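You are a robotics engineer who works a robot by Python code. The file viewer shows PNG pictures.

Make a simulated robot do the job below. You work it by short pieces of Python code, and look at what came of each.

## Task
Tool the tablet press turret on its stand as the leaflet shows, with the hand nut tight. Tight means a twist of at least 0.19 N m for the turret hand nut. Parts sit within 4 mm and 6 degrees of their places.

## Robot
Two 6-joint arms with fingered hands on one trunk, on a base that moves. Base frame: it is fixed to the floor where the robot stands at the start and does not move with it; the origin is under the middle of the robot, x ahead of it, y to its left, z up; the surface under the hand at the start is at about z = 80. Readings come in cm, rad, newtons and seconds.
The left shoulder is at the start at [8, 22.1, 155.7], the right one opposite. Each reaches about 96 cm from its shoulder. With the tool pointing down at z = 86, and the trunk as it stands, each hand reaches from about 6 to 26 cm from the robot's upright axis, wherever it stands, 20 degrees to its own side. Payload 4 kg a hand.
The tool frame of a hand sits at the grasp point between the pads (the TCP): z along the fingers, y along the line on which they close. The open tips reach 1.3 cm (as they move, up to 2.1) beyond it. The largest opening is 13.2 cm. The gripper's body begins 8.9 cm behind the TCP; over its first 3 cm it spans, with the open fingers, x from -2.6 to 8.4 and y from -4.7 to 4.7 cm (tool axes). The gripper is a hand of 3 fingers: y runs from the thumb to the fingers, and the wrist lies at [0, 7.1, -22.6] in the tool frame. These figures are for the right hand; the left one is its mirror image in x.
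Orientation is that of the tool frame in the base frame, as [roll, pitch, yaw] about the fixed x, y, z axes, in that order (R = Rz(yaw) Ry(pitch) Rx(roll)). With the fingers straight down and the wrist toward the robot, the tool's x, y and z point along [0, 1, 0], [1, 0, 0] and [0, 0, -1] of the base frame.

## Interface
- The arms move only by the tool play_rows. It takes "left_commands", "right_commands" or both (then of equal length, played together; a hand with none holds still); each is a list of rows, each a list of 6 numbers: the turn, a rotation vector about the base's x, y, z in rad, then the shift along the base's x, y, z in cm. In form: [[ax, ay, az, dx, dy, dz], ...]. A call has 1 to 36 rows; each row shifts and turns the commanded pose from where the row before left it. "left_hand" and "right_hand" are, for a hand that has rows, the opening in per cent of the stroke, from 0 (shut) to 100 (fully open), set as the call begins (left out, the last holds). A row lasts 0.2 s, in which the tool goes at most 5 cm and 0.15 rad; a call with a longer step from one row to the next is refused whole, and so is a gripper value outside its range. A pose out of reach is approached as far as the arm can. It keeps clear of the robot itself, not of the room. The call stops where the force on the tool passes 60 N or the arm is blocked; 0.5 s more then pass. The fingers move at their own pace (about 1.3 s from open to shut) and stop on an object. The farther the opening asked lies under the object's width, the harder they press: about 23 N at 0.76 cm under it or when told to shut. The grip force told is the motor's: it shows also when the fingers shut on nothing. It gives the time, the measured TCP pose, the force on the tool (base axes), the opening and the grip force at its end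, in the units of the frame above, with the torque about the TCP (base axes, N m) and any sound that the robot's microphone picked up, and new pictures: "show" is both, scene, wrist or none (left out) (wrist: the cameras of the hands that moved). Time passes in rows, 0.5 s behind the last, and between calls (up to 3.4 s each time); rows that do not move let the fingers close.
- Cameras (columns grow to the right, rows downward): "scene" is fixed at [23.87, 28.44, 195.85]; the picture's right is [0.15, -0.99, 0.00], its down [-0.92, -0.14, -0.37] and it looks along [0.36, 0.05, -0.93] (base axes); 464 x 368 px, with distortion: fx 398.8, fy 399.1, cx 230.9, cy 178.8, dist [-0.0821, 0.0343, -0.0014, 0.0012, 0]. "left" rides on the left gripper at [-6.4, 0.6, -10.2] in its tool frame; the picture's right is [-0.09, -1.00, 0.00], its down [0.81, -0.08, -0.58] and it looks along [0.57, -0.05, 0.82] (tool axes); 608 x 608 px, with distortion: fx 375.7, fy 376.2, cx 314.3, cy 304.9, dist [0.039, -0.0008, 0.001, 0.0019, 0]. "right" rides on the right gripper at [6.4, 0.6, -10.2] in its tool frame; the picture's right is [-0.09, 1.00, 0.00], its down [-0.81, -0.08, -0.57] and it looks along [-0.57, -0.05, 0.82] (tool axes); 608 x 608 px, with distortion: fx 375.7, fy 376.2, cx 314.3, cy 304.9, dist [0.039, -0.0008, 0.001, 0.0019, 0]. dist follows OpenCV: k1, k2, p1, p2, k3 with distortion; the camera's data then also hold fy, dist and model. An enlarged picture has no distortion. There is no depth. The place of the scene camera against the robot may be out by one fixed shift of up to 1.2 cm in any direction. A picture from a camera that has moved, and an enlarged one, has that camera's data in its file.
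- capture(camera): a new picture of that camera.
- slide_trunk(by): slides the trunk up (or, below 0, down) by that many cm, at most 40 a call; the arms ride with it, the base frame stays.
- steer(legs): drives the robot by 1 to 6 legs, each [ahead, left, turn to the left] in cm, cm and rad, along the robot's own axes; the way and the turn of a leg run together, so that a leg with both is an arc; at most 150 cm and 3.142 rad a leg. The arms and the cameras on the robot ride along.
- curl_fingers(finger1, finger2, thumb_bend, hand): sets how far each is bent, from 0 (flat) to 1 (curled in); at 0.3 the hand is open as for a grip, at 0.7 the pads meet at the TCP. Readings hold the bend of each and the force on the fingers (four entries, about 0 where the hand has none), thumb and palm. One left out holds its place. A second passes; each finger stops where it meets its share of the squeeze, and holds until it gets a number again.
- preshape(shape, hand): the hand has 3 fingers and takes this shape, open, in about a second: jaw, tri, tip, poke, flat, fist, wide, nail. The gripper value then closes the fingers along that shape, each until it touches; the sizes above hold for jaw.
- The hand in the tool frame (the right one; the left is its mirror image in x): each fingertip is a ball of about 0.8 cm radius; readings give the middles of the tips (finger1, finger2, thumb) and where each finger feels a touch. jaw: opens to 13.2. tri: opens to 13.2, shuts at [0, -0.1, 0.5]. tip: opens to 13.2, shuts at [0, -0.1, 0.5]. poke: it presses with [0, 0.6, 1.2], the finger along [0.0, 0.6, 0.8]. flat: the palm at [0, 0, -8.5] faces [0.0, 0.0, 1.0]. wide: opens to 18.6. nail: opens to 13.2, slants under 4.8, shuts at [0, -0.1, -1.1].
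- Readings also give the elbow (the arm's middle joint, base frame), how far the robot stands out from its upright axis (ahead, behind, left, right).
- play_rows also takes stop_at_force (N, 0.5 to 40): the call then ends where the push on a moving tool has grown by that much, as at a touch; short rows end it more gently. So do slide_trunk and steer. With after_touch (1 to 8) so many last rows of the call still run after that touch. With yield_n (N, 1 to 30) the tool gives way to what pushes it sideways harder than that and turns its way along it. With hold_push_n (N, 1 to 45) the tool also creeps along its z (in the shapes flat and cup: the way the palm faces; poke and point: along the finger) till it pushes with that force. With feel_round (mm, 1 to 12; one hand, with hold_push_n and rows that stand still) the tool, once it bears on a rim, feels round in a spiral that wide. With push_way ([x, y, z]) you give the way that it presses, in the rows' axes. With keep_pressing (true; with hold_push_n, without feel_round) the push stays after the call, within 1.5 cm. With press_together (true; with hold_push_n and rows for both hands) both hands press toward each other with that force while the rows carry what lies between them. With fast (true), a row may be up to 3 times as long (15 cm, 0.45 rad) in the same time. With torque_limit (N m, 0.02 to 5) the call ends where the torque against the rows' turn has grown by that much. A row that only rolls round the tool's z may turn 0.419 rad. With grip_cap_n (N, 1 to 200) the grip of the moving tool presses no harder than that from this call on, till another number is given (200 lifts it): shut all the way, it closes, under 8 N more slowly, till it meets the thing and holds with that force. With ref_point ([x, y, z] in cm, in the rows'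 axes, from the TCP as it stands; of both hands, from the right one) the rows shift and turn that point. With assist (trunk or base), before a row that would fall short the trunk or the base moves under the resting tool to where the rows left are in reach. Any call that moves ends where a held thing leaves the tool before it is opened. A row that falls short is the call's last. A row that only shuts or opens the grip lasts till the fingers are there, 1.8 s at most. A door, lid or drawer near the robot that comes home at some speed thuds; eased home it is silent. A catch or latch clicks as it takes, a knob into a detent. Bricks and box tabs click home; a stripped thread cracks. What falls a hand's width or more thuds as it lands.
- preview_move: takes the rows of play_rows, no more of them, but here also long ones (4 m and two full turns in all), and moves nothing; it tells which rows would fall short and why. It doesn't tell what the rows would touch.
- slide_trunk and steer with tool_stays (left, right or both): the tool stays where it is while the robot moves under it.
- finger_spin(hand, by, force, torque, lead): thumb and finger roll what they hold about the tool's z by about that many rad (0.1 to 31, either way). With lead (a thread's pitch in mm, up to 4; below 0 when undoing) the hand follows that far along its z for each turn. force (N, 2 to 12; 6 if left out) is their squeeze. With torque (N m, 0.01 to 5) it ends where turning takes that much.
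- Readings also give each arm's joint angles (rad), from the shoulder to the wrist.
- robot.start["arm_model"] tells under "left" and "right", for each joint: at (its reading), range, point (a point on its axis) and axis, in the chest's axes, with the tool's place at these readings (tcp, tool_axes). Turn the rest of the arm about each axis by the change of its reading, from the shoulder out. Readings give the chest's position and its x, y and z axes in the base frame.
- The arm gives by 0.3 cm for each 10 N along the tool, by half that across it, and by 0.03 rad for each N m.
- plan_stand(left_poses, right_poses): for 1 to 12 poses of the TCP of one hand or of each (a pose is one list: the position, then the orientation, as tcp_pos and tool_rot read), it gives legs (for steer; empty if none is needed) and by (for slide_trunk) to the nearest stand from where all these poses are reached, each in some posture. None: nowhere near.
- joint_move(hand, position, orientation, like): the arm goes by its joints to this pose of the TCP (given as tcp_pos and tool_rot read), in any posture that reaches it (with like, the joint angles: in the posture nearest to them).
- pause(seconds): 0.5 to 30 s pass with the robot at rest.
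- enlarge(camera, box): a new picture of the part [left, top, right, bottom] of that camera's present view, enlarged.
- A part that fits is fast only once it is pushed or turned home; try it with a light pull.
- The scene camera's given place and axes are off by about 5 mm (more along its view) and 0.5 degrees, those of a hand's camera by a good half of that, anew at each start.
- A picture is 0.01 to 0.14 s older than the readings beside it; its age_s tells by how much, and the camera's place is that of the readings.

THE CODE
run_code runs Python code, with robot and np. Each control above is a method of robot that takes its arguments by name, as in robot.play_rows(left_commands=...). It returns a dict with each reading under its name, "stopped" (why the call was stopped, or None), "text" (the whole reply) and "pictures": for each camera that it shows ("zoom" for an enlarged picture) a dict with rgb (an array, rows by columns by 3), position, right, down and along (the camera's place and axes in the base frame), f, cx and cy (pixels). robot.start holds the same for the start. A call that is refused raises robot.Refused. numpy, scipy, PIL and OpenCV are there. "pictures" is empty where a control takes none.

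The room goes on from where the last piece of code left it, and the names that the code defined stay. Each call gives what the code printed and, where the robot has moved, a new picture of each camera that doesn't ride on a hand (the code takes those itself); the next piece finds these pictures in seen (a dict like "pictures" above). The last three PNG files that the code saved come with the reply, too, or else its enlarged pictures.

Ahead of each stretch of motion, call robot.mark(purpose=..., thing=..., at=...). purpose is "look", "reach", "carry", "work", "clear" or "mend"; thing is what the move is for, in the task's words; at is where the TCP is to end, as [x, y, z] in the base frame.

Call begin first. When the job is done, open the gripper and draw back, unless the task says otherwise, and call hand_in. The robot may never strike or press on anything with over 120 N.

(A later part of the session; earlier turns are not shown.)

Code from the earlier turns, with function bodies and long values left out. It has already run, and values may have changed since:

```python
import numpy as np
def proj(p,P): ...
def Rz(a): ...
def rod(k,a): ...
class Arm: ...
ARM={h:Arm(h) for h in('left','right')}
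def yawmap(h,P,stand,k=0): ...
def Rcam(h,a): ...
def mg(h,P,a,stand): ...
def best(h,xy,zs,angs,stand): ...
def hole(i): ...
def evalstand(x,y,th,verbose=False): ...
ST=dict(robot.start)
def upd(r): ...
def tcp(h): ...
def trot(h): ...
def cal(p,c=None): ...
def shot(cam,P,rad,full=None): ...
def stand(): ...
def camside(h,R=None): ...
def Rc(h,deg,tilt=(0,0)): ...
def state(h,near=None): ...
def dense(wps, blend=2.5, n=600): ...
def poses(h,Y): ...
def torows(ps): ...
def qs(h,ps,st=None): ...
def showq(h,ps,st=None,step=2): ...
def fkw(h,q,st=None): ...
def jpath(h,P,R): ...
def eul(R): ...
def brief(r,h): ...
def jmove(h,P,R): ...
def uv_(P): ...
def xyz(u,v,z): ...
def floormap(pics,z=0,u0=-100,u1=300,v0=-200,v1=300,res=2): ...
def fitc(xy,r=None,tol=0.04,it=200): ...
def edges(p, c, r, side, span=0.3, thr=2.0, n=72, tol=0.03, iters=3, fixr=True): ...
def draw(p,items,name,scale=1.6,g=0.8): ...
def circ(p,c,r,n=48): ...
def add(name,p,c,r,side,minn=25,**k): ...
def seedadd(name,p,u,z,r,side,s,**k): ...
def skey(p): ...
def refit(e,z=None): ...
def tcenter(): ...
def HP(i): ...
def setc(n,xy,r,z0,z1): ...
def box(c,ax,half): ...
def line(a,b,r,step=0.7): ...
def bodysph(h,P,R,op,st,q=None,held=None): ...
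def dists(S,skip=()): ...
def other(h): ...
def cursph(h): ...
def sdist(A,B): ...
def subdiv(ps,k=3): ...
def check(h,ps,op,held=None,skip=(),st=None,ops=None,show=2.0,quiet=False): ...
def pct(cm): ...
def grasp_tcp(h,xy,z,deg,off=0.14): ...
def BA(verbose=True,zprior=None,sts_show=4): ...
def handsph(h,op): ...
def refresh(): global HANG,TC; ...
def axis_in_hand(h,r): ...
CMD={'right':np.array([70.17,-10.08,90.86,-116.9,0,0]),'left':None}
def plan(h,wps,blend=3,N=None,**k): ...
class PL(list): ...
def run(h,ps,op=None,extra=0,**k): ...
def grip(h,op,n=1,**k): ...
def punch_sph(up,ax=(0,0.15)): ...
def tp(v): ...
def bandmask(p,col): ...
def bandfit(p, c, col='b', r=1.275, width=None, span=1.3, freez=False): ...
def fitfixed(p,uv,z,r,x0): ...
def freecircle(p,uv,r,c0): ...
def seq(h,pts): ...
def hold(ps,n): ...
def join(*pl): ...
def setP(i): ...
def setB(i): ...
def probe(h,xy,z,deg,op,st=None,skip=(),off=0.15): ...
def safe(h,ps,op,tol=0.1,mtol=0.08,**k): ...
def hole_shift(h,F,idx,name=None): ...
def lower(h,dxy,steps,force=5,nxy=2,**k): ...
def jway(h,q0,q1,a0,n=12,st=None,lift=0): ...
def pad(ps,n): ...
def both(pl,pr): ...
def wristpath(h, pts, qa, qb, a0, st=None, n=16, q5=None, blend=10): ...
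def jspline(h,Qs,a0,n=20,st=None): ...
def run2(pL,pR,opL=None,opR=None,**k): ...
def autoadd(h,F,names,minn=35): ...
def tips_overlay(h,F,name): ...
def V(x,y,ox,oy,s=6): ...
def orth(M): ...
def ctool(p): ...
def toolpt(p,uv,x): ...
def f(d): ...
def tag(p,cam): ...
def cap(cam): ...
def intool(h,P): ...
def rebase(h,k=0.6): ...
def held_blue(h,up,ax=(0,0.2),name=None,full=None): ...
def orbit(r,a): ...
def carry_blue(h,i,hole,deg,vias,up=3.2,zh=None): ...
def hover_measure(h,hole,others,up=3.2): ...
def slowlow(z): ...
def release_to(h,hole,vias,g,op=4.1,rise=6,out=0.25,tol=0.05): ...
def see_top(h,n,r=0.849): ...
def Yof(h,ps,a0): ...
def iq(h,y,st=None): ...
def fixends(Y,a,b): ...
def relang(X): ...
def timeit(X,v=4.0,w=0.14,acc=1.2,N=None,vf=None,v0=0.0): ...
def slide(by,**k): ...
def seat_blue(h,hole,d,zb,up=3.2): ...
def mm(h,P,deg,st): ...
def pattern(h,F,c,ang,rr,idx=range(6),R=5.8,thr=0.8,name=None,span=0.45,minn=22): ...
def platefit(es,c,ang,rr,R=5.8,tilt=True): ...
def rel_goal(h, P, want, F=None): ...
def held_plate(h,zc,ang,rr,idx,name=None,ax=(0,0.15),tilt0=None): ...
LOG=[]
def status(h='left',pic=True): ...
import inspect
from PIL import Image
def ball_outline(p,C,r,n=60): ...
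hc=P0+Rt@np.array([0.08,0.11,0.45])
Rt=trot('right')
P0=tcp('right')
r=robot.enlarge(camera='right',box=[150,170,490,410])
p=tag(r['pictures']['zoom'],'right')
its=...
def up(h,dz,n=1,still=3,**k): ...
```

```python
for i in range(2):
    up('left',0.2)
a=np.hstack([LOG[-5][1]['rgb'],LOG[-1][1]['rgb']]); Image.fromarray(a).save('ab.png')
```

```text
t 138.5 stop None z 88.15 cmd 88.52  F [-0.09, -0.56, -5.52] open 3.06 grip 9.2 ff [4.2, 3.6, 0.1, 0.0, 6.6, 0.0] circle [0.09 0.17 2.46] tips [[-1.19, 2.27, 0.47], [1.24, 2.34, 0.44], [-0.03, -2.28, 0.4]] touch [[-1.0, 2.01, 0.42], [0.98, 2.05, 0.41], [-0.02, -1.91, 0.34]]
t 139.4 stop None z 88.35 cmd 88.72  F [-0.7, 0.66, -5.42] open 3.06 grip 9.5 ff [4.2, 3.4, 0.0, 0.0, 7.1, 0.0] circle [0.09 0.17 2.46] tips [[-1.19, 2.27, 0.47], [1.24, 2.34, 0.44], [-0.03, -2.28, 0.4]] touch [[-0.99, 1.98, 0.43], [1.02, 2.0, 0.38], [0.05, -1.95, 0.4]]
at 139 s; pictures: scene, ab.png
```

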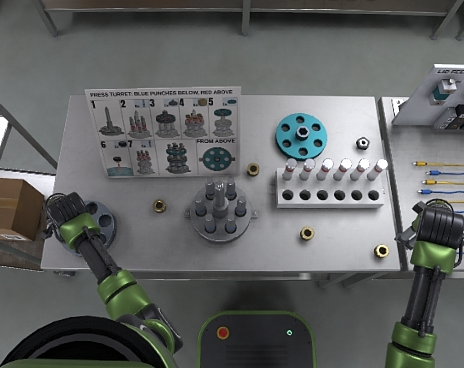

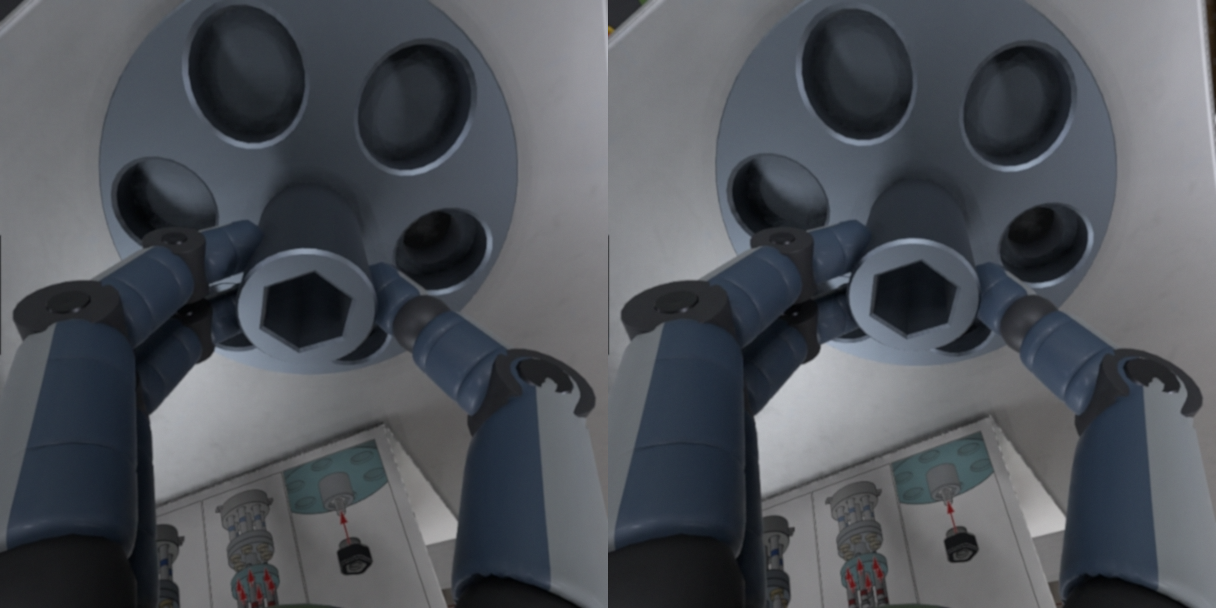

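```python
x,F=held_plate('left',4.8,np.radians(-0.26) if False else -0.26,1.93,range(6)) if False else (None,None)
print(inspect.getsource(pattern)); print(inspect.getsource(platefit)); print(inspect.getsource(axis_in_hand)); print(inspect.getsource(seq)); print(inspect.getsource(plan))
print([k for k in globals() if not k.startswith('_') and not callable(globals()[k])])
```

```text
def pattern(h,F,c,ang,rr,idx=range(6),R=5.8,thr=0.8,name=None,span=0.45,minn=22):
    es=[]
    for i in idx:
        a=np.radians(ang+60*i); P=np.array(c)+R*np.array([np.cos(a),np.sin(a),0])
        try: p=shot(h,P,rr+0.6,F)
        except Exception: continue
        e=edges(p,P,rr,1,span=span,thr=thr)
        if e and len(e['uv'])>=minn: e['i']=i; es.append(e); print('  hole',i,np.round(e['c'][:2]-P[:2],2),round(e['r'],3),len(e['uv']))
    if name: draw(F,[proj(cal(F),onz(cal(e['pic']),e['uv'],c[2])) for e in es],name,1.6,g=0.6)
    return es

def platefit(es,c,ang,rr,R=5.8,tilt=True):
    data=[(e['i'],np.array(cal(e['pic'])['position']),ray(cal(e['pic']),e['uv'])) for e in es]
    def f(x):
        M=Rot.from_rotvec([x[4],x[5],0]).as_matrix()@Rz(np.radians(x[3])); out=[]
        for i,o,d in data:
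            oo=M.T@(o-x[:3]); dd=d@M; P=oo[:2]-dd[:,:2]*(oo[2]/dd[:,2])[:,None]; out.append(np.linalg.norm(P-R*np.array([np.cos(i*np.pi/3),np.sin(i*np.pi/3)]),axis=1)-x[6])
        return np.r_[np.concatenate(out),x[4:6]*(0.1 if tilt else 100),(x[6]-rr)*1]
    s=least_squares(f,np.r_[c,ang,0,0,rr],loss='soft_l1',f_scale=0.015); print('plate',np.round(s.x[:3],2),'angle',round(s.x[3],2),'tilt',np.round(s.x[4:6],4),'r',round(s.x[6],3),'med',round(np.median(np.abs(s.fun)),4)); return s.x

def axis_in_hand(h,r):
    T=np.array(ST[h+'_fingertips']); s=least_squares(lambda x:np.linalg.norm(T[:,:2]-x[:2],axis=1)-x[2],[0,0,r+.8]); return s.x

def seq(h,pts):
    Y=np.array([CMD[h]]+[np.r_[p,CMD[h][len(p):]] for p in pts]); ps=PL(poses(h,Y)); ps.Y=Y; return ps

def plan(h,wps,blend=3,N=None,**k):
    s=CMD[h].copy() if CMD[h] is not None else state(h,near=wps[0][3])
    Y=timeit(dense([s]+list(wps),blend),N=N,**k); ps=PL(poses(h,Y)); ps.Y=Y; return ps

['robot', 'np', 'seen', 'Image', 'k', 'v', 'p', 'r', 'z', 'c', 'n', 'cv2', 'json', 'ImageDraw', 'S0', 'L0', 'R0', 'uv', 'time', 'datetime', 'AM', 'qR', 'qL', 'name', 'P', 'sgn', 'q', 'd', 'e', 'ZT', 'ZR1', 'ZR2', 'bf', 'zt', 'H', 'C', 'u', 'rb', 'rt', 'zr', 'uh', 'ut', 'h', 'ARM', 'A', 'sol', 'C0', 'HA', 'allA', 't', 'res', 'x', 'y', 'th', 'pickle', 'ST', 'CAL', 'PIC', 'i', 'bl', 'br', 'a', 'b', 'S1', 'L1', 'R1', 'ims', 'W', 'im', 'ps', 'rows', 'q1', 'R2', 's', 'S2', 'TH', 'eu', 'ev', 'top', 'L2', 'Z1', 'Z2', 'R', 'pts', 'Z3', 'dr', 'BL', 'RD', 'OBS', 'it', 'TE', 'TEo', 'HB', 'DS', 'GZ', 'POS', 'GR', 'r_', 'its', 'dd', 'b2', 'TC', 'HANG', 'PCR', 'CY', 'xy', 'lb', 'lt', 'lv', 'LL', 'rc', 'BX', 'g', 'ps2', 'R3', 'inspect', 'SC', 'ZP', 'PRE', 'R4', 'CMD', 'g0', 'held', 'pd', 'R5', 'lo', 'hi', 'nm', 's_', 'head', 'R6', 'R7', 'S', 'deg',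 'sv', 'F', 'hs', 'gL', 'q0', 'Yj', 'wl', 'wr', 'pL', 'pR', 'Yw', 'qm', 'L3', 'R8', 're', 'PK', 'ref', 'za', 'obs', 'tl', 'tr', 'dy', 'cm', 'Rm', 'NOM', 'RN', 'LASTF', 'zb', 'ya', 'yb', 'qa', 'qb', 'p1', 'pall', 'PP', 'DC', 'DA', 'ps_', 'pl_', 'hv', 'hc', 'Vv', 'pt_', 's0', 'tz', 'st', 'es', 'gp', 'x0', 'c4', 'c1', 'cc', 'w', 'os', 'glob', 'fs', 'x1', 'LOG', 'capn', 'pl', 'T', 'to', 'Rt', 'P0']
at 139 s; pictures: none, as the robot has not moved
```

```python
robot.mark(purpose='mend',thing='die table',at=[47.5,73.4,87.4])
c=CMD['left'].copy()
r=run('left',seq('left',[[c[0],c[1],88.55],[c[0],c[1],88.3],[c[0],c[1],87.9],[c[0],c[1],87.55]]),op=4.7,grip_cap_n=13)
print(r['left_fingertips'],r['left_opening'],r['left_finger forces'],r['left_wrist_force'])
x,F=held_plate('left',3.85,-0.26,2.06,range(6))
```

```text
t 140.6 stop None left tcp [47.26, 73.52, 87.32] cam 154.0 z-axis [-0.001  0.002 -1.   ] F [0.6, -0.4, 1.0] T [0.0, 0.0, -0.04] open 4.61 grip 0.1 q [0.679, 0.08, 0.0, 1.386, -0.258, -0.806, -2.738] chest 154.47
  >> left joints allow a turn about the tool's z of: [0.175, -5.934]
   err [-0.233  0.145 -0.23   0.045  0.002  0.001]
[[-1.17, 3.12, 0.48], [1.23, 3.09, 0.52], [0.04, -3.23, 0.4]] 4.61 [0.0, 0.0, 0.1, 0.1, 0.0, 0.0] [0.6, -0.4, 1.0]
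  hole 1 [0.02 0.  ] 2.077 53
  hole 2 [ 0.06 -0.02] 2.075 70
  hole 3 [0.1  0.02] 2.074 63
  hole 4 [0.08 0.07] 2.068 48
plate [47.49 73.22 83.59] angle -0.11 tilt [ 0.002 -0.001] r 2.091 med 0.0033
in hand [0.09 0.09 3.97] axis in hand [-0.001  0.001 -1.   ] cam side 154.05
at 141 s; pictures: scene, 362_zoom.png, 363_zoom.png, 364_zoom.png
```

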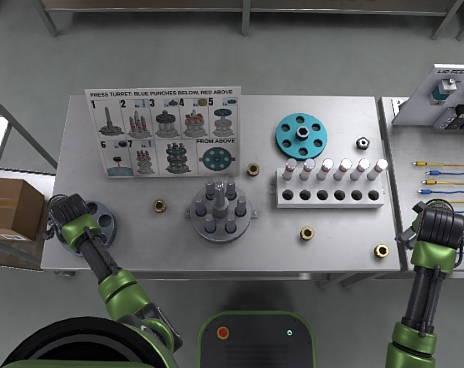

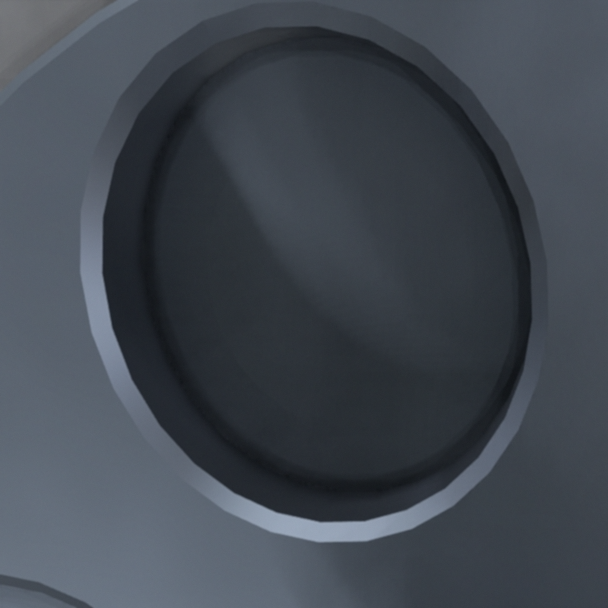

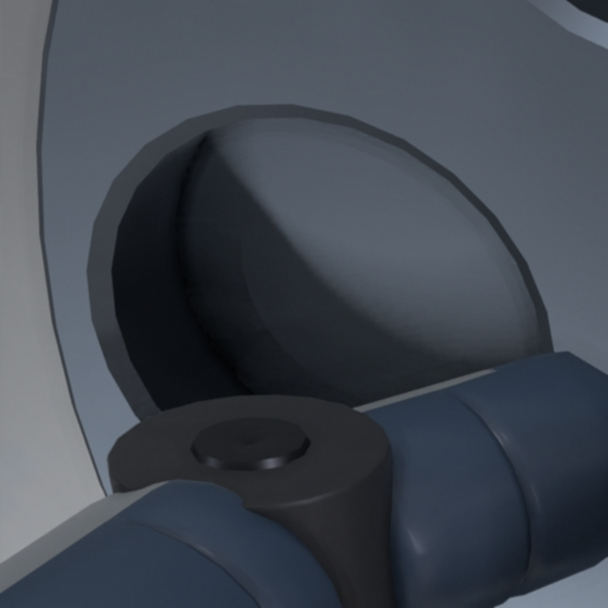

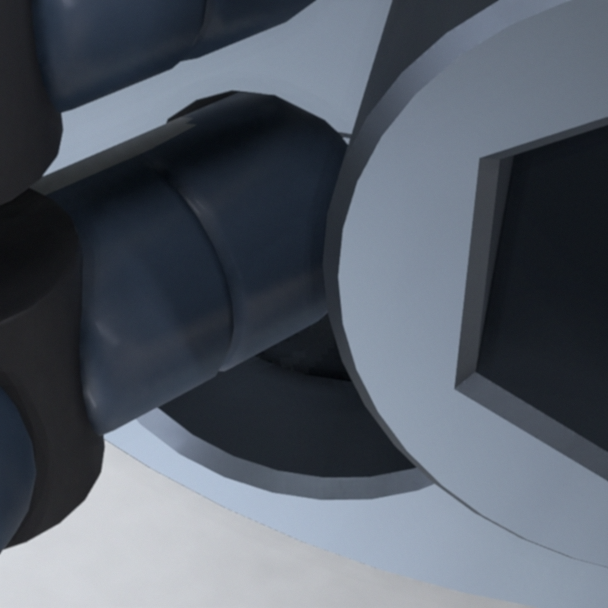

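```python
r=upd(robot.play_rows(left_commands=[[0.]*6]*3,left_hand=pct(2.6),grip_cap_n=5)); print(r['clock'],end=''); status('left')
r=upd(robot.play_rows(left_commands=[[0.]*6]*2,left_hand=pct(2.6),grip_cap_n=13)); print(r['clock'],end=''); status('left')
```

```text
141.8  F [0.29, 0.16, 0.18] open 3.73 grip 5.1 ff [2.0, 1.7, 0.1, 0.1, 4.0, 0.0] circle [-0.03  0.08  2.76] tips [[-1.16, 2.59, 0.5], [1.15, 2.57, 0.47], [-0.04, -2.68, 0.44]] touch [[-0.9, 2.05, 0.51], [0.92, 2.01, 0.48], [-0.02, -1.96, 0.41]]
142.6  F [0.44, 0.38, -0.04] open 3.51 grip 12.6 ff [5.7, 5.8, 0.1, 0.0, 12.1, 0.1] circle [0.03 0.12 2.67] tips [[-1.25, 2.46, 0.45], [1.17, 2.53, 0.52], [-0.01, -2.55, 0.39]] touch [[-0.95, 1.97, 0.51], [0.91, 1.99, 0.52], [-0.02, -1.93, 0.45]]
at 143 s; pictures: scene
```

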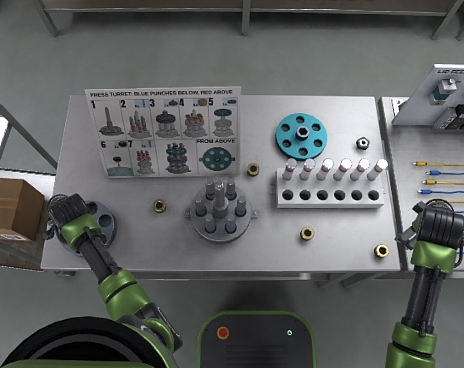

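```python
for i in range(3):
    up('left',0.15)
    a=axis_in_hand('left',2.1)
    if a[2]<2.55: break
```

```text
t 143.5 stop None z 87.3 cmd 87.7  F [0.99, -0.99, -1.7] open 3.49 grip 14.1 ff [6.0, 6.1, 0.2, 0.0, 11.4, 0.0] circle [0.03 0.12 2.67] tips [[-1.25, 2.46, 0.45], [1.17, 2.53, 0.52], [-0.01, -2.55, 0.39]] touch [[-0.97, 2.01, 0.48], [0.82, 1.98, 0.48], [0.02, -1.97, 0.39]]
t 144.4 stop None z 87.33 cmd 87.85  F [0.82, -1.82, -4.35] open 3.46 grip 12.4 ff [6.0, 6.2, 0.0, 0.0, 11.0, 0.1] circle [0.03 0.12 2.67] tips [[-1.25, 2.46, 0.45], [1.17, 2.53, 0.52], [-0.01, -2.55, 0.39]] touch [[-0.91, 1.97, 0.52], [0.85, 2.08, 0.51], [-0.13, -2.06, 0.37]]
t 145.3 stop None z 87.59 cmd 88.0  F [0.46, 0.03, -7.25] open 3.44 grip 13.1 ff [5.9, 6.0, 0.1, 0.0, 11.2, 0.1] circle [-0.02  0.11  2.66] tips [[-1.25, 2.46, 0.45], [1.23, 2.45, 0.66], [-0.01, -2.55, 0.39]] touch [[-0.9, 1.96, 0.51], [0.99, 2.01, 0.64], [-0.03, -2.03, 0.34]]
at 145 s; pictures: scene
```

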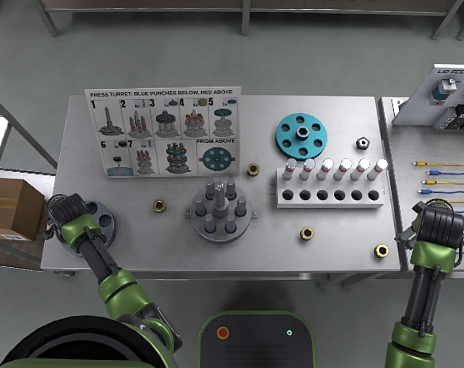

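```python
for i in range(3):
    f0=ST['left_mean force'][2]
    up('left',0.15)
    a=axis_in_hand('left',2.1)
    if a[2]<2.55 or ST['left_mean force'][2]>f0-1.0: break
```

```text
t 146.2 stop None z 87.73 cmd 88.15  F [1.23, -0.54, -6.43] open 3.27 grip 12.6 ff [5.6, 6.6, 0.0, 0.0, 11.2, 0.0] circle [0.01 0.19 2.53] tips [[-1.27, 2.37, 0.48], [1.18, 2.43, 0.48], [-0.05, -2.34, 0.29]] touch [[-1.01, 2.02, 0.42], [0.89, 2.07, 0.52], [-0.07, -1.88, 0.25]]
at 146 s; pictures: scene
```

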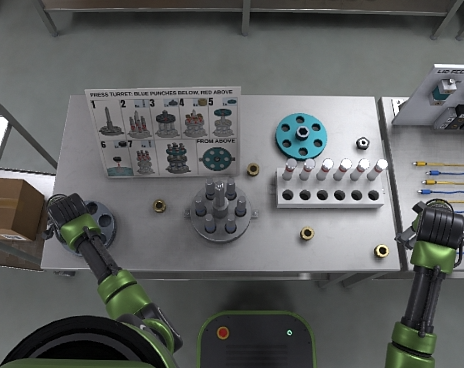

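```python
x,F=held_plate('left',4.2,-0.26,2.09,[1,2,3,4])
for i in range(2):
    r=upd(robot.pause(seconds=1.0)); print(r['clock'],r['left_tcp_pos'],r['left_wrist_torque'],end=''); status('left')
x,F=held_plate('left',4.2,-0.26,2.09,[1,2,3,4])
a=np.hstack([LOG[-6][1]['rgb'],LOG[-1][1]['rgb']]); Image.fromarray(a).save('ab.png')
```

```text
hole 1 [ 0.08 -0.07] 2.077 58
  hole 2 [ 0.13 -0.08] 2.074 68
  hole 3 [ 0.16 -0.04] 2.073 67
  hole 4 [0.14 0.01] 2.067 52
plate [47.44 73.25 83.59] angle -0.13 tilt [ 0.001 -0.001] r 2.09 med 0.0033
in hand [0.17 0.12 4.32] axis in hand [-0.001  0.002 -1.   ] cam side 154.1
147.2 [47.26, 73.51, 87.73] [0.0, 0.03, -0.01]  F [0.54, -0.12, -6.23] open 3.27 grip 12.7 ff [5.7, 6.5, 0.0, 0.1, 11.2, 0.1] circle [0.01 0.19 2.53] tips [[-1.27, 2.37, 0.48], [1.18, 2.43, 0.48], [-0.05, -2.34, 0.29]] touch [[-1.02, 2.02, 0.53], [0.91, 2.02, 0.55], [-0.02, -1.95, 0.29]]
148.2 [47.26, 73.51, 87.73] [0.02, 0.01, 0.02]  F [0.38, 0.08, -6.34] open 3.27 grip 13.0 ff [5.8, 6.5, 0.0, 0.0, 11.2, 0.0] circle [0.01 0.19 2.53] tips [[-1.27, 2.37, 0.48], [1.18, 2.43, 0.48], [-0.05, -2.34, 0.29]] touch [[-0.93, 2.07, 0.47], [0.89, 1.94, 0.52], [-0.04, -1.89, 0.26]]
  hole 1 [ 0.08 -0.06] 2.075 58
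  hole 2 [ 0.13 -0.08] 2.074 69
  hole 3 [ 0.16 -0.04] 2.073 66
  hole 4 [0.15 0.01] 2.072 53
plate [47.44 73.24 83.59] angle -0.12 tilt [ 0.    -0.001] r 2.091 med 0.0034
in hand [0.17 0.12 4.32] axis in hand [-0.001  0.001 -1.   ] cam side 154.1
at 148 s; pictures: scene, ab.png
```

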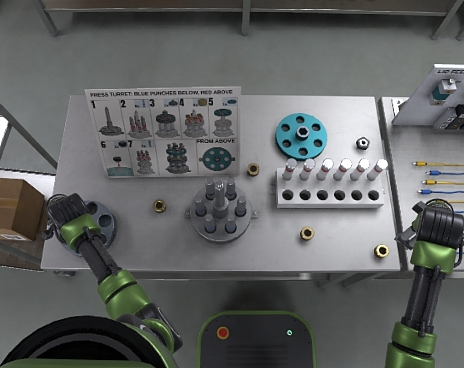

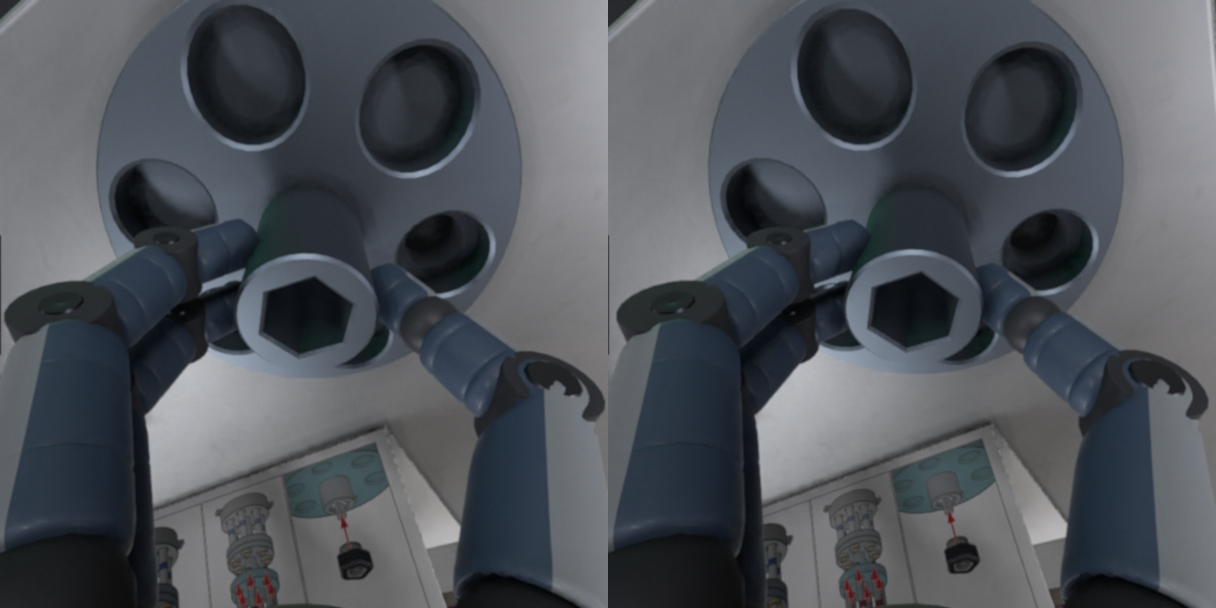

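```python
def shift(h,d,n=2,still=3,**k):
    rows=[[0,0,0,*(np.array(d)/n)]]*n+[[0.]*6]*still
    r=upd(robot.play_rows(**{h+'_commands':rows},**k)); CMD[h][:3]+=d
    print('t',r['clock'],'stop',r['stopped'],'tcp',r[h+'_tcp_pos'],'cmd',np.round(CMD[h][:3],2),'Tq',r[h+'_wrist_torque'],end=''); status(h); return r
a=np.radians(64); shift('left',0.5*np.array([np.cos(a),np.sin(a),0]),n=3,still=4)
x,F=held_plate('left',4.3,-0.26,2.09,[1,2,3,4])
a=np.hstack([LOG[-2][1]['rgb'],LOG[-1][1]['rgb']]); Image.fromarray(a).save('ab.png')
```

```text
t 149.7 stop None tcp [47.72, 73.71, 88.14] cmd [47.71 73.82 88.15] Tq [-0.11, -0.01, 0.07]  F [0.0, -4.5, 0.57] open 3.04 grip 13.0 ff [8.1, 7.9, 0.0, 0.0, 9.4, 0.0] circle [-0.1   0.28  2.39] tips [[-1.27, 2.37, 0.48], [1.22, 2.28, 0.53], [-0.09, -2.11, 0.34]] touch [[-1.03, 2.27, 0.64], [0.71, 2.22, 1.17], [-0.01, -1.83, 0.34]]
  hole 1 [-0.22 -0.2 ] 2.042 62
  hole 2 [-0.08 -0.06] 2.041 69
  hole 3 [-0.13  0.13] 2.042 59
  hole 4 [-0.32  0.17] 2.046 55
plate [47.42 73.38 83.5 ] angle -1.69 tilt [-0.002 -0.001] r 2.091 med 0.0032
in hand [-0.09  0.27  4.65] axis in hand [ 0.001  0.003 -1.   ] cam side 154.15
at 150 s; pictures: scene, ab.png
```

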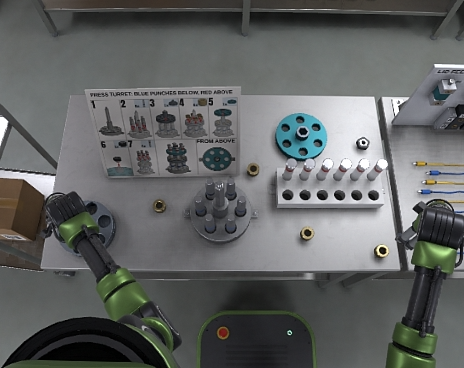

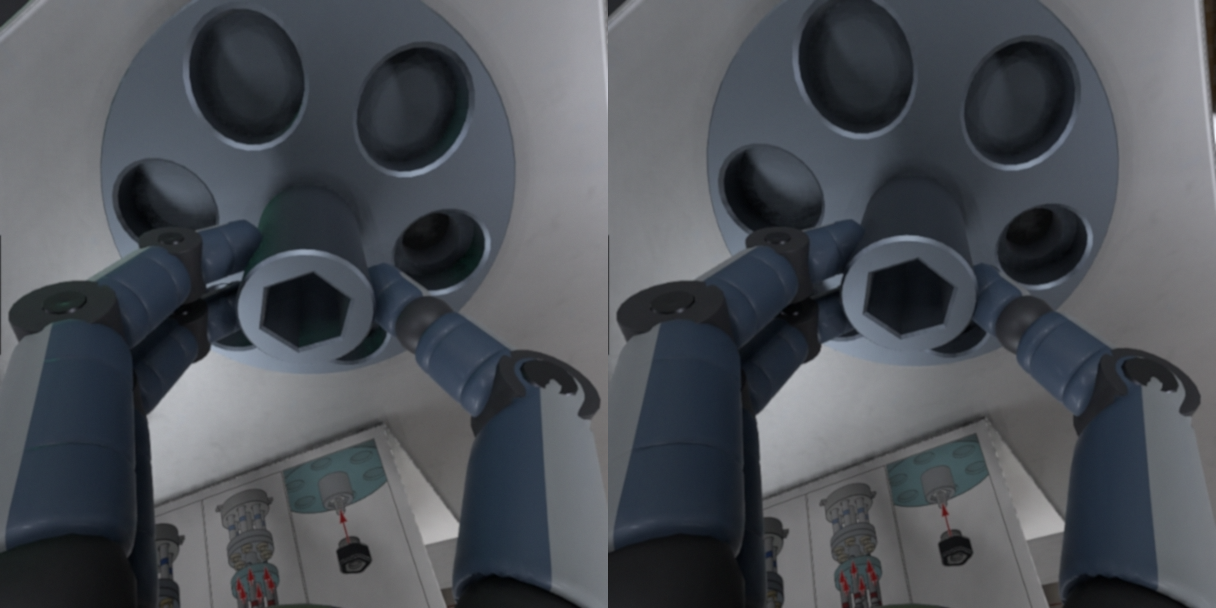

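```python
robot.mark(purpose='mend',thing='die table',at=[47.5,73.5,87.2])
c=CMD['left'].copy(); tgt=np.array([47.50,73.53])
r=run('left',seq('left',[[c[0],c[1],88.15],[*(c[:2]+tgt)/2,87.95],[*tgt,87.6],[*tgt,87.35]]),op=4.6,grip_cap_n=200)
x,F=held_plate('left',3.8,-1.7,2.09,[1,2,3,4])
```

```text
t 152.2 stop None left tcp [47.39, 73.71, 87.18] cam 154.1 z-axis [-0.003 -0.005 -1.   ] F [0.4, 0.3, 0.4] T [-0.02, 0.05, 0.02] open 4.53 grip 0.1 q [0.682, 0.087, 0.0, 1.374, -0.255, -0.801, -2.738] chest 154.28
  >> left joints allow a turn about the tool's z of: [0.175, -5.934]
   err [-0.11   0.18  -0.17   0.102 -0.005  0.003]
  hole 1 [0.05 0.1 ] 2.094 52
  hole 2 [0.05 0.11] 2.092 69
  hole 3 [0.04 0.11] 2.09 60
  hole 4 [0.03 0.11] 2.082 46
plate [47.36 73.42 83.49] angle -1.73 tilt [0.002 0.   ] r 2.091 med 0.0033
in hand [-0.01  0.04  3.8 ] axis in hand [ 0.002  0.004 -1.   ] cam side 154.11
at 152 s; pictures: scene, 407_zoom.png, 408_zoom.png, 409_zoom.png
```

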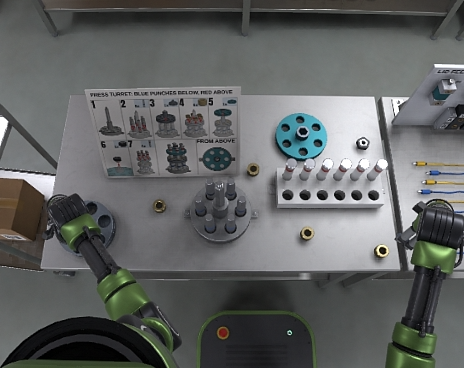

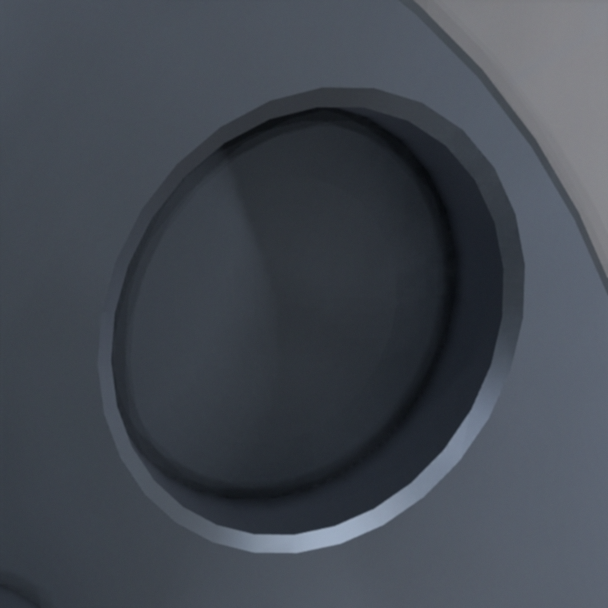

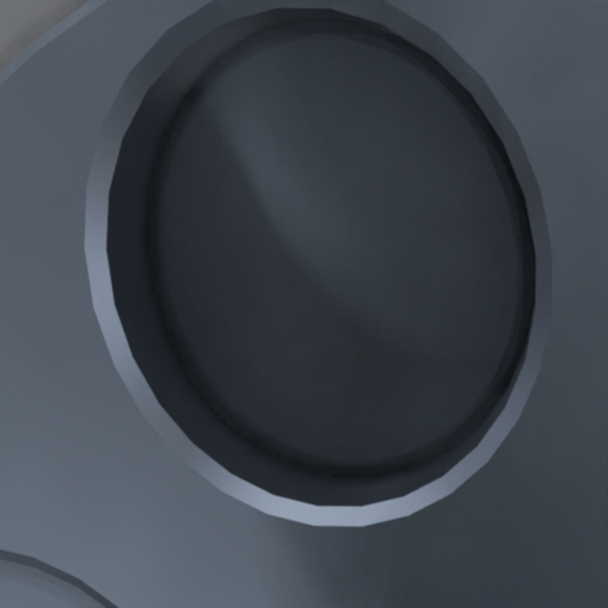

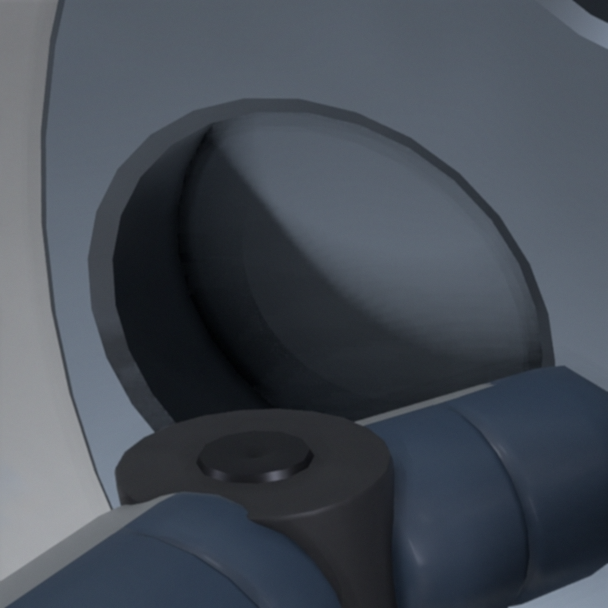

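```python
robot.mark(purpose='reach',thing='die table',at=[47.5,73.6,87.2])
r=upd(robot.play_rows(left_commands=[[0,0,0,0.03,0.06,0]]+[[0.]*6]*3,left_hand=pct(2.2))); CMD['left'][:2]+=[0.03,0.06]; print(r['clock'],end=''); status('left')
if ST['left_grip_force']>19:
    robot.mark(purpose='carry',thing='die table',at=[47.5,73.6,89.2])
    r=up('left',2.0,still=2); print(r['text'][:300])
    a=np.hstack([LOG[-2][1]['rgb'],LOG[-1][1]['rgb']]); Image.fromarray(a).save('ab.png')
```

```text
154.0  F [0.95, 1.08, -0.43] open 3.74 grip 22.9 ff [9.8, 9.3, 0.0, 0.0, 20.8, 0.0] circle [-0.19  0.16  2.67] tips [[-1.18, 2.64, 0.43], [1.24, 2.41, 0.38], [0.01, -2.5, 0.24]] touch [[-0.95, 2.12, 0.53], [0.97, 2.02, 0.39], [-0.04, -1.87, 0.28]]
t 154.8 stop None z 88.76 cmd 89.35  F [0.01, -0.35, -13.45] open 3.27 grip 23.4 ff [11.1, 9.7, 0.1, 0.0, 17.7, 0.0] circle [-0.18  0.17  2.48] tips [[-1.16, 2.44, 0.51], [1.21, 2.22, 0.49], [0.04, -2.3, 0.32]] touch [[-1.07, 2.1, 0.51], [0.89, 2.02, 0.59], [-0.01, -1.95, 0.23]]
clock: 154.8
left_tcp_pos: [47.26, 73.67, 88.76]
left_tool_rot: [3.135, -0.001, -0.451]
left_wrist_force: [-0.5, 0.3, -15.2]
left_mean force: [0.01, -0.35, -13.45]
left_wrist_torque: [-0.03, -0.02, 0.0]
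left_opening: 3.27
left_grip_force: 23.4
left_shape: jaw
left_bend: [0.6, 0.61, 0.6]
left_finger
at 155 s; pictures: scene, ab.png
```

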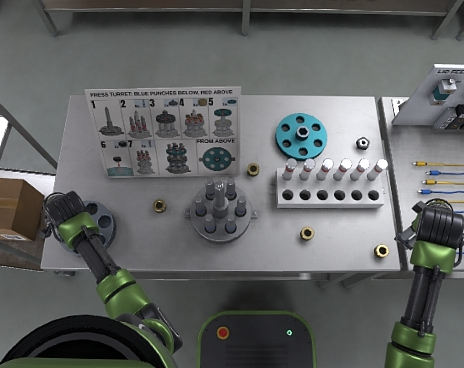

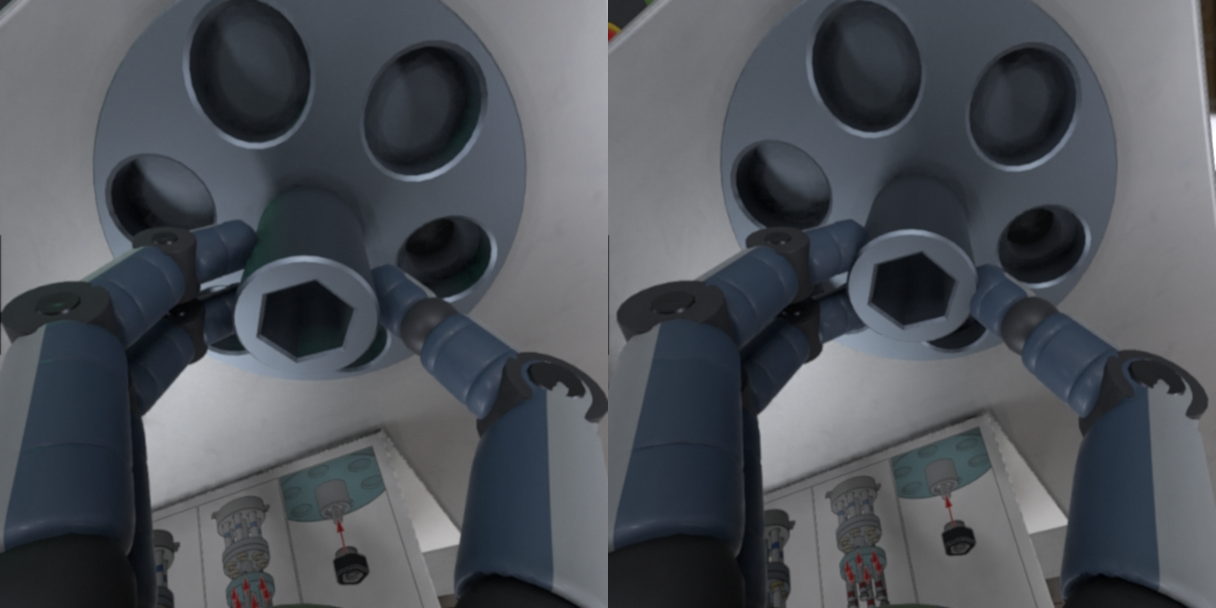

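```python
x,F=held_plate('left',5.0,-1.7,2.09,[1,2,3,4])
r=upd(robot.pause(seconds=1.0)); print(r['clock'],r['left_tcp_pos'],r['left_wrist_force'],r['left_wrist_torque'],end=''); status('left')
x,F=held_plate('left',5.0,-1.7,2.09,[1,2,3,4])
a=np.hstack([LOG[-2][1]['rgb'],LOG[-1][1]['rgb']]); Image.fromarray(a).save('ab.png')
```

```text
hole 1 [ 0.04 -0.04] 2.079 58
  hole 2 [0.09 0.06] 2.067 69
  hole 3 [0.03 0.19] 2.053 60
  hole 4 [-0.12  0.25] 2.044 55
plate [47.29 73.33 83.59] angle -2.78 tilt [ 0.01  -0.008] r 2.091 med 0.0034
in hand [0.01 0.1  5.23] axis in hand [-0.001  0.019 -1.   ] cam side 154.16
155.8 [47.4, 73.81, 88.78] [-0.1, 0.3, -14.3] [-0.02, 0.01, -0.02]  F [-0.06, 0.34, -14.24] open 3.23 grip 23.0 ff [11.0, 10.3, 0.0, 0.1, 18.0, 0.1] circle [-0.18  0.17  2.48] tips [[-1.16, 2.44, 0.51], [1.21, 2.22, 0.49], [0.04, -2.3, 0.32]] touch [[-1.01, 2.08, 0.59], [0.95, 1.99, 0.72], [-0.01, -1.93, 0.23]]
  hole 1 [-0.09 -0.09] 2.046 61
  hole 2 [0.04 0.01] 2.047 69
  hole 3 [0.01 0.18] 2.042 59
  hole 4 [-0.15  0.26] 2.034 53
plate [47.43 73.38 83.5 ] angle -2.78 tilt [ 0.006 -0.001] r 2.09 med 0.0032
in hand [0.01 0.13 5.36] axis in hand [ 0.001  0.01  -1.   ] cam side 154.18
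at 156 s; pictures: scene, ab.png
```

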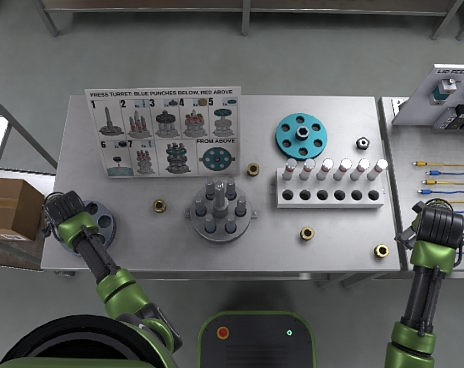

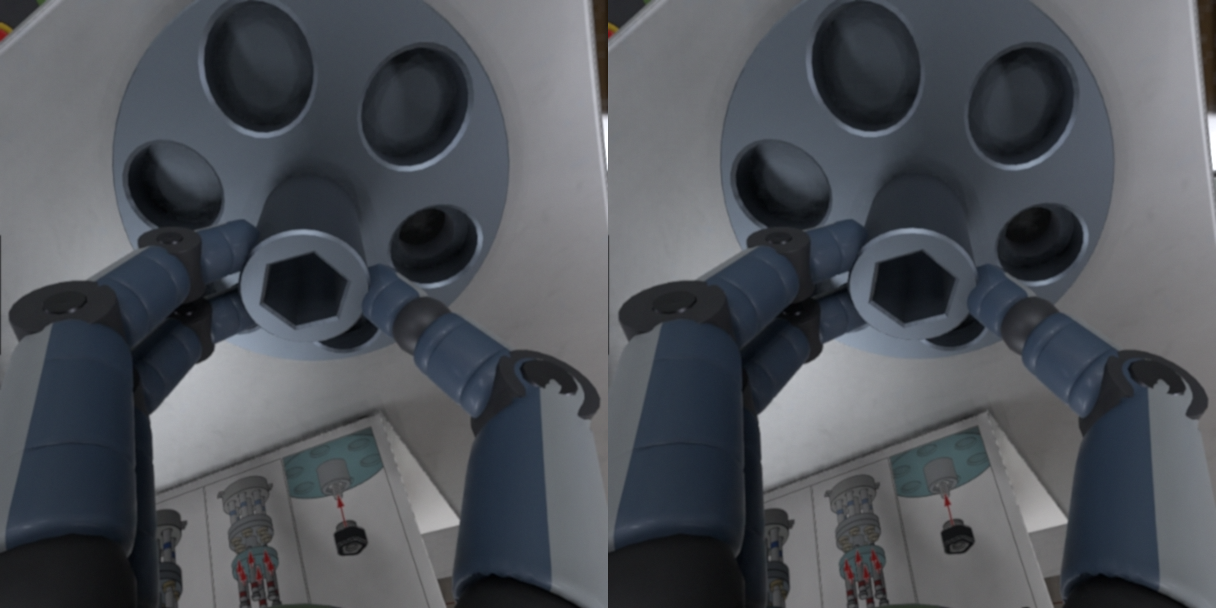

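```python
def rimpose(h,C,H,cam=90,yy=3.6,thT=None,rr=9.0):
    # both the thumb and the inner finger touch a disc centred at C; H = forward direction of the pair
    T=np.array([0,-yy-0.05]); Fg=np.array([-1.2,yy]); m=(T+Fg)/2; ch=Fg-T; L=np.linalg.norm(ch); n=np.array([-ch[1],ch[0]])/L
    c=m+np.sqrt(rr*rr-L*L/4)*n   # right-hand tool coordinates
    s=1 if h=='left' else -1
    deg=H+s*cam; R=Rc(h,deg); ct=np.array([-c[0] if h=='left' else c[0],c[1],0])
    P=np.array(C,float)-R@ct
    return np.r_[P,deg],c
print(rimpose('right',[0,0,0],0),rimpose('left',[0,0,0],0))
for D in (34,38,42,46,50,54):
    for cam in (88,92,96):
        out=[]
        for h in('left','right'):
            y,_=rimpose(h,[D,0,109.7],0,cam); q=iq(h,y,(0,0,0,158.0)); out.append((np.round(q,2).tolist(),round(ARM[h].margin(q),2)))
        print(D,cam,out)
```

```text
(array([ -1.367,  -8.706,   0.   , -90.   ]), array([-8.706, -1.367])) (array([-1.367,  8.706,  0.   , 90.   ]), array([-8.706, -1.367]))
34 88 [([-0.64, -0.39, 0.0, 2.38, -0.38, -1.39, -2.58], np.float64(0.19)), ([-0.63, -0.4, 0.0, 2.38, -0.37, -1.39, -2.59], np.float64(0.19))]
34 92 [([-0.68, -0.4, 0.0, 2.38, -0.44, -1.43, -2.49], np.float64(0.19)), ([-0.67, -0.4, 0.0, 2.38, -0.43, -1.43, -2.5], np.float64(0.18))]
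34 96 [([-0.72, -0.4, 0.0, 2.38, -0.49, -1.48, -2.4], np.float64(0.19)), ([-0.71, -0.4, 0.0, 2.38, -0.49, -1.47, -2.41], np.float64(0.18))]
38 88 [([-0.55, -0.29, 0.0, 2.3, -0.32, -1.39, -2.67], np.float64(0.26)), ([-0.54, -0.3, 0.0, 2.31, -0.32, -1.39, -2.68], np.float64(0.26))]
38 92 [([-0.58, -0.3, 0.0, 2.31, -0.38, -1.42, -2.58], np.float64(0.26)), ([-0.57, -0.3, 0.0, 2.31, -0.38, -1.42, -2.59], np.float64(0.25))]
38 96 [([-0.61, -0.3, 0.0, 2.31, -0.44, -1.46, -2.5], np.float64(0.26)), ([-0.6, -0.31, 0.0, 2.32, -0.43, -1.46, -2.51], np.float64(0.25))]
42 88 [([-0.48, -0.2, 0.0, 2.22, -0.28, -1.39, -2.74], np.float64(0.26)), ([-0.47, -0.2, 0.0, 2.23, -0.28, -1.39, -2.75], np.float64(0.25))]
42 92 [([-0.5, -0.2, 0.0, 2.23, -0.34, -1.41, -2.66], np.float64(0.34)), ([-0.49, -0.21, 0.0, 2.23, -0.33, -1.41, -2.67], np.float64(0.33))]
42 96 [([-0.53, -0.21, 0.0, 2.23, -0.39, -1.44, -2.57], np.float64(0.33)), ([-0.52, -0.21, 0.0, 2.24, -0.39, -1.44, -2.58], np.float64(0.33))]
46 88 [([-0.42, -0.1, 0.0, 2.13, -0.25, -1.38, -2.79], np.float64(0.21)), ([-0.41, -0.1, 0.0, 2.13, -0.24, -1.38, -2.8], np.float64(0.2))]
46 92 [([-0.44, -0.11, 0.0, 2.14, -0.3, -1.4, -2.71], np.float64(0.29)), ([-0.44, -0.11, 0.0, 2.14, -0.3, -1.4, -2.72], np.float64(0.28))]
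46 96 [([-0.47, -0.11, 0.0, 2.14, -0.36, -1.43, -2.63], np.float64(0.37)), ([-0.46, -0.12, 0.0, 2.15, -0.36, -1.43, -2.64], np.float64(0.37))]
50 88 [([-0.37, -0.0, 0.0, 2.03, -0.22, -1.36, -2.83], np.float64(0.17)), ([-0.37, -0.01, 0.0, 2.03, -0.22, -1.36, -2.84], np.float64(0.16))]
50 92 [([-0.4, -0.01, 0.0, 2.04, -0.27, -1.38, -2.75], np.float64(0.25)), ([-0.39, -0.01, 0.0, 2.04, -0.27, -1.38, -2.76], np.float64(0.24))]
50 96 [([-0.42, -0.02, 0.0, 2.04, -0.33, -1.41, -2.67], np.float64(0.33)), ([-0.41, -0.02, 0.0, 2.05, -0.33, -1.41, -2.68], np.float64(0.32))]
54 88 [([-0.34, 0.09, 0.0, 1.91, -0.2, -1.34, -2.86], np.float64(0.14)), ([-0.33, 0.09, 0.0, 1.92, -0.19, -1.34, -2.87], np.float64(0.13))]
54 92 [([-0.36, 0.08, 0.0, 1.93, -0.25, -1.36, -2.78], np.float64(0.22)), ([-0.35, 0.08, 0.0, 1.93, -0.25, -1.36, -2.79], np.float64(0.21))]
54 96 [([-0.38, 0.08, 0.0, 1.93, -0.31, -1.38, -2.7], np.float64(0.3)), ([-0.37, 0.07, 0.0, 1.94, -0.3, -1.38, -2.71], np.float64(0.29))]
at 156 s; pictures: none, as the robot has not moved
```

```python
def rob2w(p,st=None):
    st=st or stand(); return np.array([st[0],st[1],0])+Rz(st[2])@np.array(p,float)
def leg_to(x,y,hd):
    s=stand(); d=Rz(-s[2])@np.array([x-s[0],y-s[1],0]); th=hd-s[2]; k=np.sinc(th/2/np.pi); b=Rz(-th/2)@d/k; return [float(b[0]),float(b[1]),float(th)]
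DP=np.array([47.43,73.36]); HPICK=22.5; DD=45.
sp=np.r_[DP-DD*np.array([np.cos(np.radians(HPICK)),np.sin(np.radians(HPICK))]),np.radians(HPICK)]
print(sp,uv_([sp[0],sp[1],0]),leg_to(*sp))
setc('dt',DP,8.3,80,83.6); setc('dthub',DP,2.1,80,89.3)
c=CMD['left'].copy()
pR=plan('right',[[*rob2w([DD-1.37,-10.6,110.5]),np.degrees(stand()[2])-90]],v=4)
n=len(pR)-1; print(n)
zs=np.r_[89.2,89.2,89.2+(94.5-89.2)*(0.5-0.5*np.cos(np.linspace(0,np.pi,n-1)[1:]))]
pL=seq('left',[[c[0],c[1],z] for z in zs]); print(len(pL),len(pR))
check('right',pR,5.7,ops=pL); check('left',pL,5.7,skip=('dthub',))
# the drive
s0=np.array(stand()); lg=leg_to(*sp)
for t in np.linspace(0,1,6):
    th=lg[2]*t; d=Rz(s0[2]+th/2)@np.array([lg[0],lg[1],0])*t*np.sinc(th/2/np.pi); st=(s0[0]+d[0],s0[1]+d[1],s0[2]+th,s0[3])
    yR=np.r_[rob2w([DD-1.37,-10.6,110.5],st),np.degrees(st[2])-90]; qR=iq('right',yR,st); qL=iq('left',pL.Y[-1],st)
    SR=bodysph('right',yR[:3],Rc('right',yR[3]),5.7,st,qR); SL=bodysph('left',*pL[-1],5.7,st,qL)
    print(round(t,1),np.round(yR,1),round(ARM['left'].margin(qL),2),np.round(qL,2),sorted([(round(v,1),k) for k,v in dists(SR).items()])[:2],round(sdist(SR,SL),1))
```

```text
[ 5.855 56.139  0.393] [14.1 54.6  0. ] [5.218961327629467, 42.267995269941004, 0.24369908169872415]
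10
11 11
right rows 10 joint margin 0.17 at 10.0 elbow min 2.16 max joint step 0.11 near: {}
left rows 10 joint margin 0.2 at 10.0 elbow min 1.45 max joint step 0.03 near: {}
0.0 [ 56.8  10.1 110.5 -81.5] 0.2 [ 0.68  0.06  0.    1.62 -0.22 -1.02 -2.8 ] [(np.float64(18.3), 'r1'), (np.float64(18.7), 'r0')] 32.8
0.2 [ 56.6  20.8 110.5 -78.7] 0.41 [ 0.43 -0.06  0.    1.76 -0.35 -1.09 -2.59] [(np.float64(12.1), 'hex'), (np.float64(12.4), 'stud')] 30.4
0.4 [ 55.7  31.5 110.5 -75.9] 0.66 [ 0.14 -0.13  0.    1.82 -0.48 -1.19 -2.34] [(np.float64(3.2), 'stud'), (np.float64(4.1), 'hex')] 28.1
0.6 [ 54.4  42.1 110.5 -73.1] 0.69 [-0.17 -0.12  0.    1.82 -0.59 -1.32 -2.11] [(np.float64(7.6), 'hex'), (np.float64(7.7), 'stud')] 17.8
0.8 [ 52.6  52.6 110.5 -70.3] 0.55 [-0.46 -0.05  0.    1.74 -0.65 -1.46 -1.91] [(np.float64(16.2), 'hex'), (np.float64(16.7), 'stud')] 7.8
1.0 [ 50.2  63.  110.5 -67.5] 0.45 [-0.7   0.08  0.    1.59 -0.69 -1.56 -1.75] [(np.float64(21.6), 'dthub'), (np.float64(24.5), 'strut')] -1.1
at 156 s; pictures: none, as the robot has not moved
```

```python
yLw=np.r_[DP+ (Rz(np.radians(HPICK))@np.array([-1.37,10.4,0]))[:2],96.5,162.]
c=CMD['left'].copy()
p1=plan('left',[[c[0],c[1],92.5,c[3]],[*(0.5*c[:2]+0.5*yLw[:2]),95.5,158],yLw],blend=2.5,v=3.2)
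pL=seq('left',[[c[0],c[1],89.15,c[3]]]*1+[y for y in p1.Y[1:]])
pR=plan('right',[[*rob2w([DD-1.37,-11.0,110.5]),np.degrees(stand()[2])-90]],v=4,N=len(pL)-1); print(len(pL),len(pR)); print(np.round(pL.Y[:,:4],1))
check('right',pR,5.7,ops=pL); check('left',pL,5.7)
for t in np.linspace(0,1,6):
    th=lg[2]*t; d=Rz(s0[2]+th/2)@np.array([lg[0],lg[1],0])*t*np.sinc(th/2/np.pi); st=(s0[0]+d[0],s0[1]+d[1],s0[2]+th,s0[3])
    yR=np.r_[rob2w([DD-1.37,-11,110.5],st),np.degrees(st[2])-90]; qR=iq('right',yR,st); qL=iq('left',pL.Y[-1],st)
    SR=bodysph('right',yR[:3],Rc('right',yR[3]),5.7,st,qR); SL=bodysph('left',*pL[-1],5.7,st,qL)
    print(round(t,1),np.round(yR,1),round(ARM['left'].margin(qL),2),np.round(qL,2),sorted([(round(v,1),k) for k,v in dists(SR).items()])[:2],round(sdist(SR,SL),1))
```

```text
10 11
[[ 47.5  73.6  89.4 154. ]
 [ 47.5  73.6  89.2 154. ]
 [ 47.5  73.6  90.  154. ]
 [ 47.5  73.7  91.5 154.1]
 [ 47.   74.5  93.  154.8]
 [ 45.9  76.4  94.4 156.5]
 [ 44.5  78.6  95.5 158.5]
 [ 43.3  80.6  96.1 160.4]
 [ 42.5  81.9  96.4 161.5]
 [ 42.2  82.4  96.5 162. ]]
Traceback (most recent call last):
  File "code106", line 6, in <module>
    check('right',pR,5.7,ops=pL); check('left',pL,5.7)
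    ~~~~~^^^^^^^^^^^^^^^^^^^^^^^
  File "code27", line 59, in check
    if O is not None: oc=bodysph(other(h),*O[k],5,st,qs(other(h),[O[k]],st)[0])
                                           ~^^^
IndexError: list index out of range
at 156 s; pictures: none, as the robot has not moved
```

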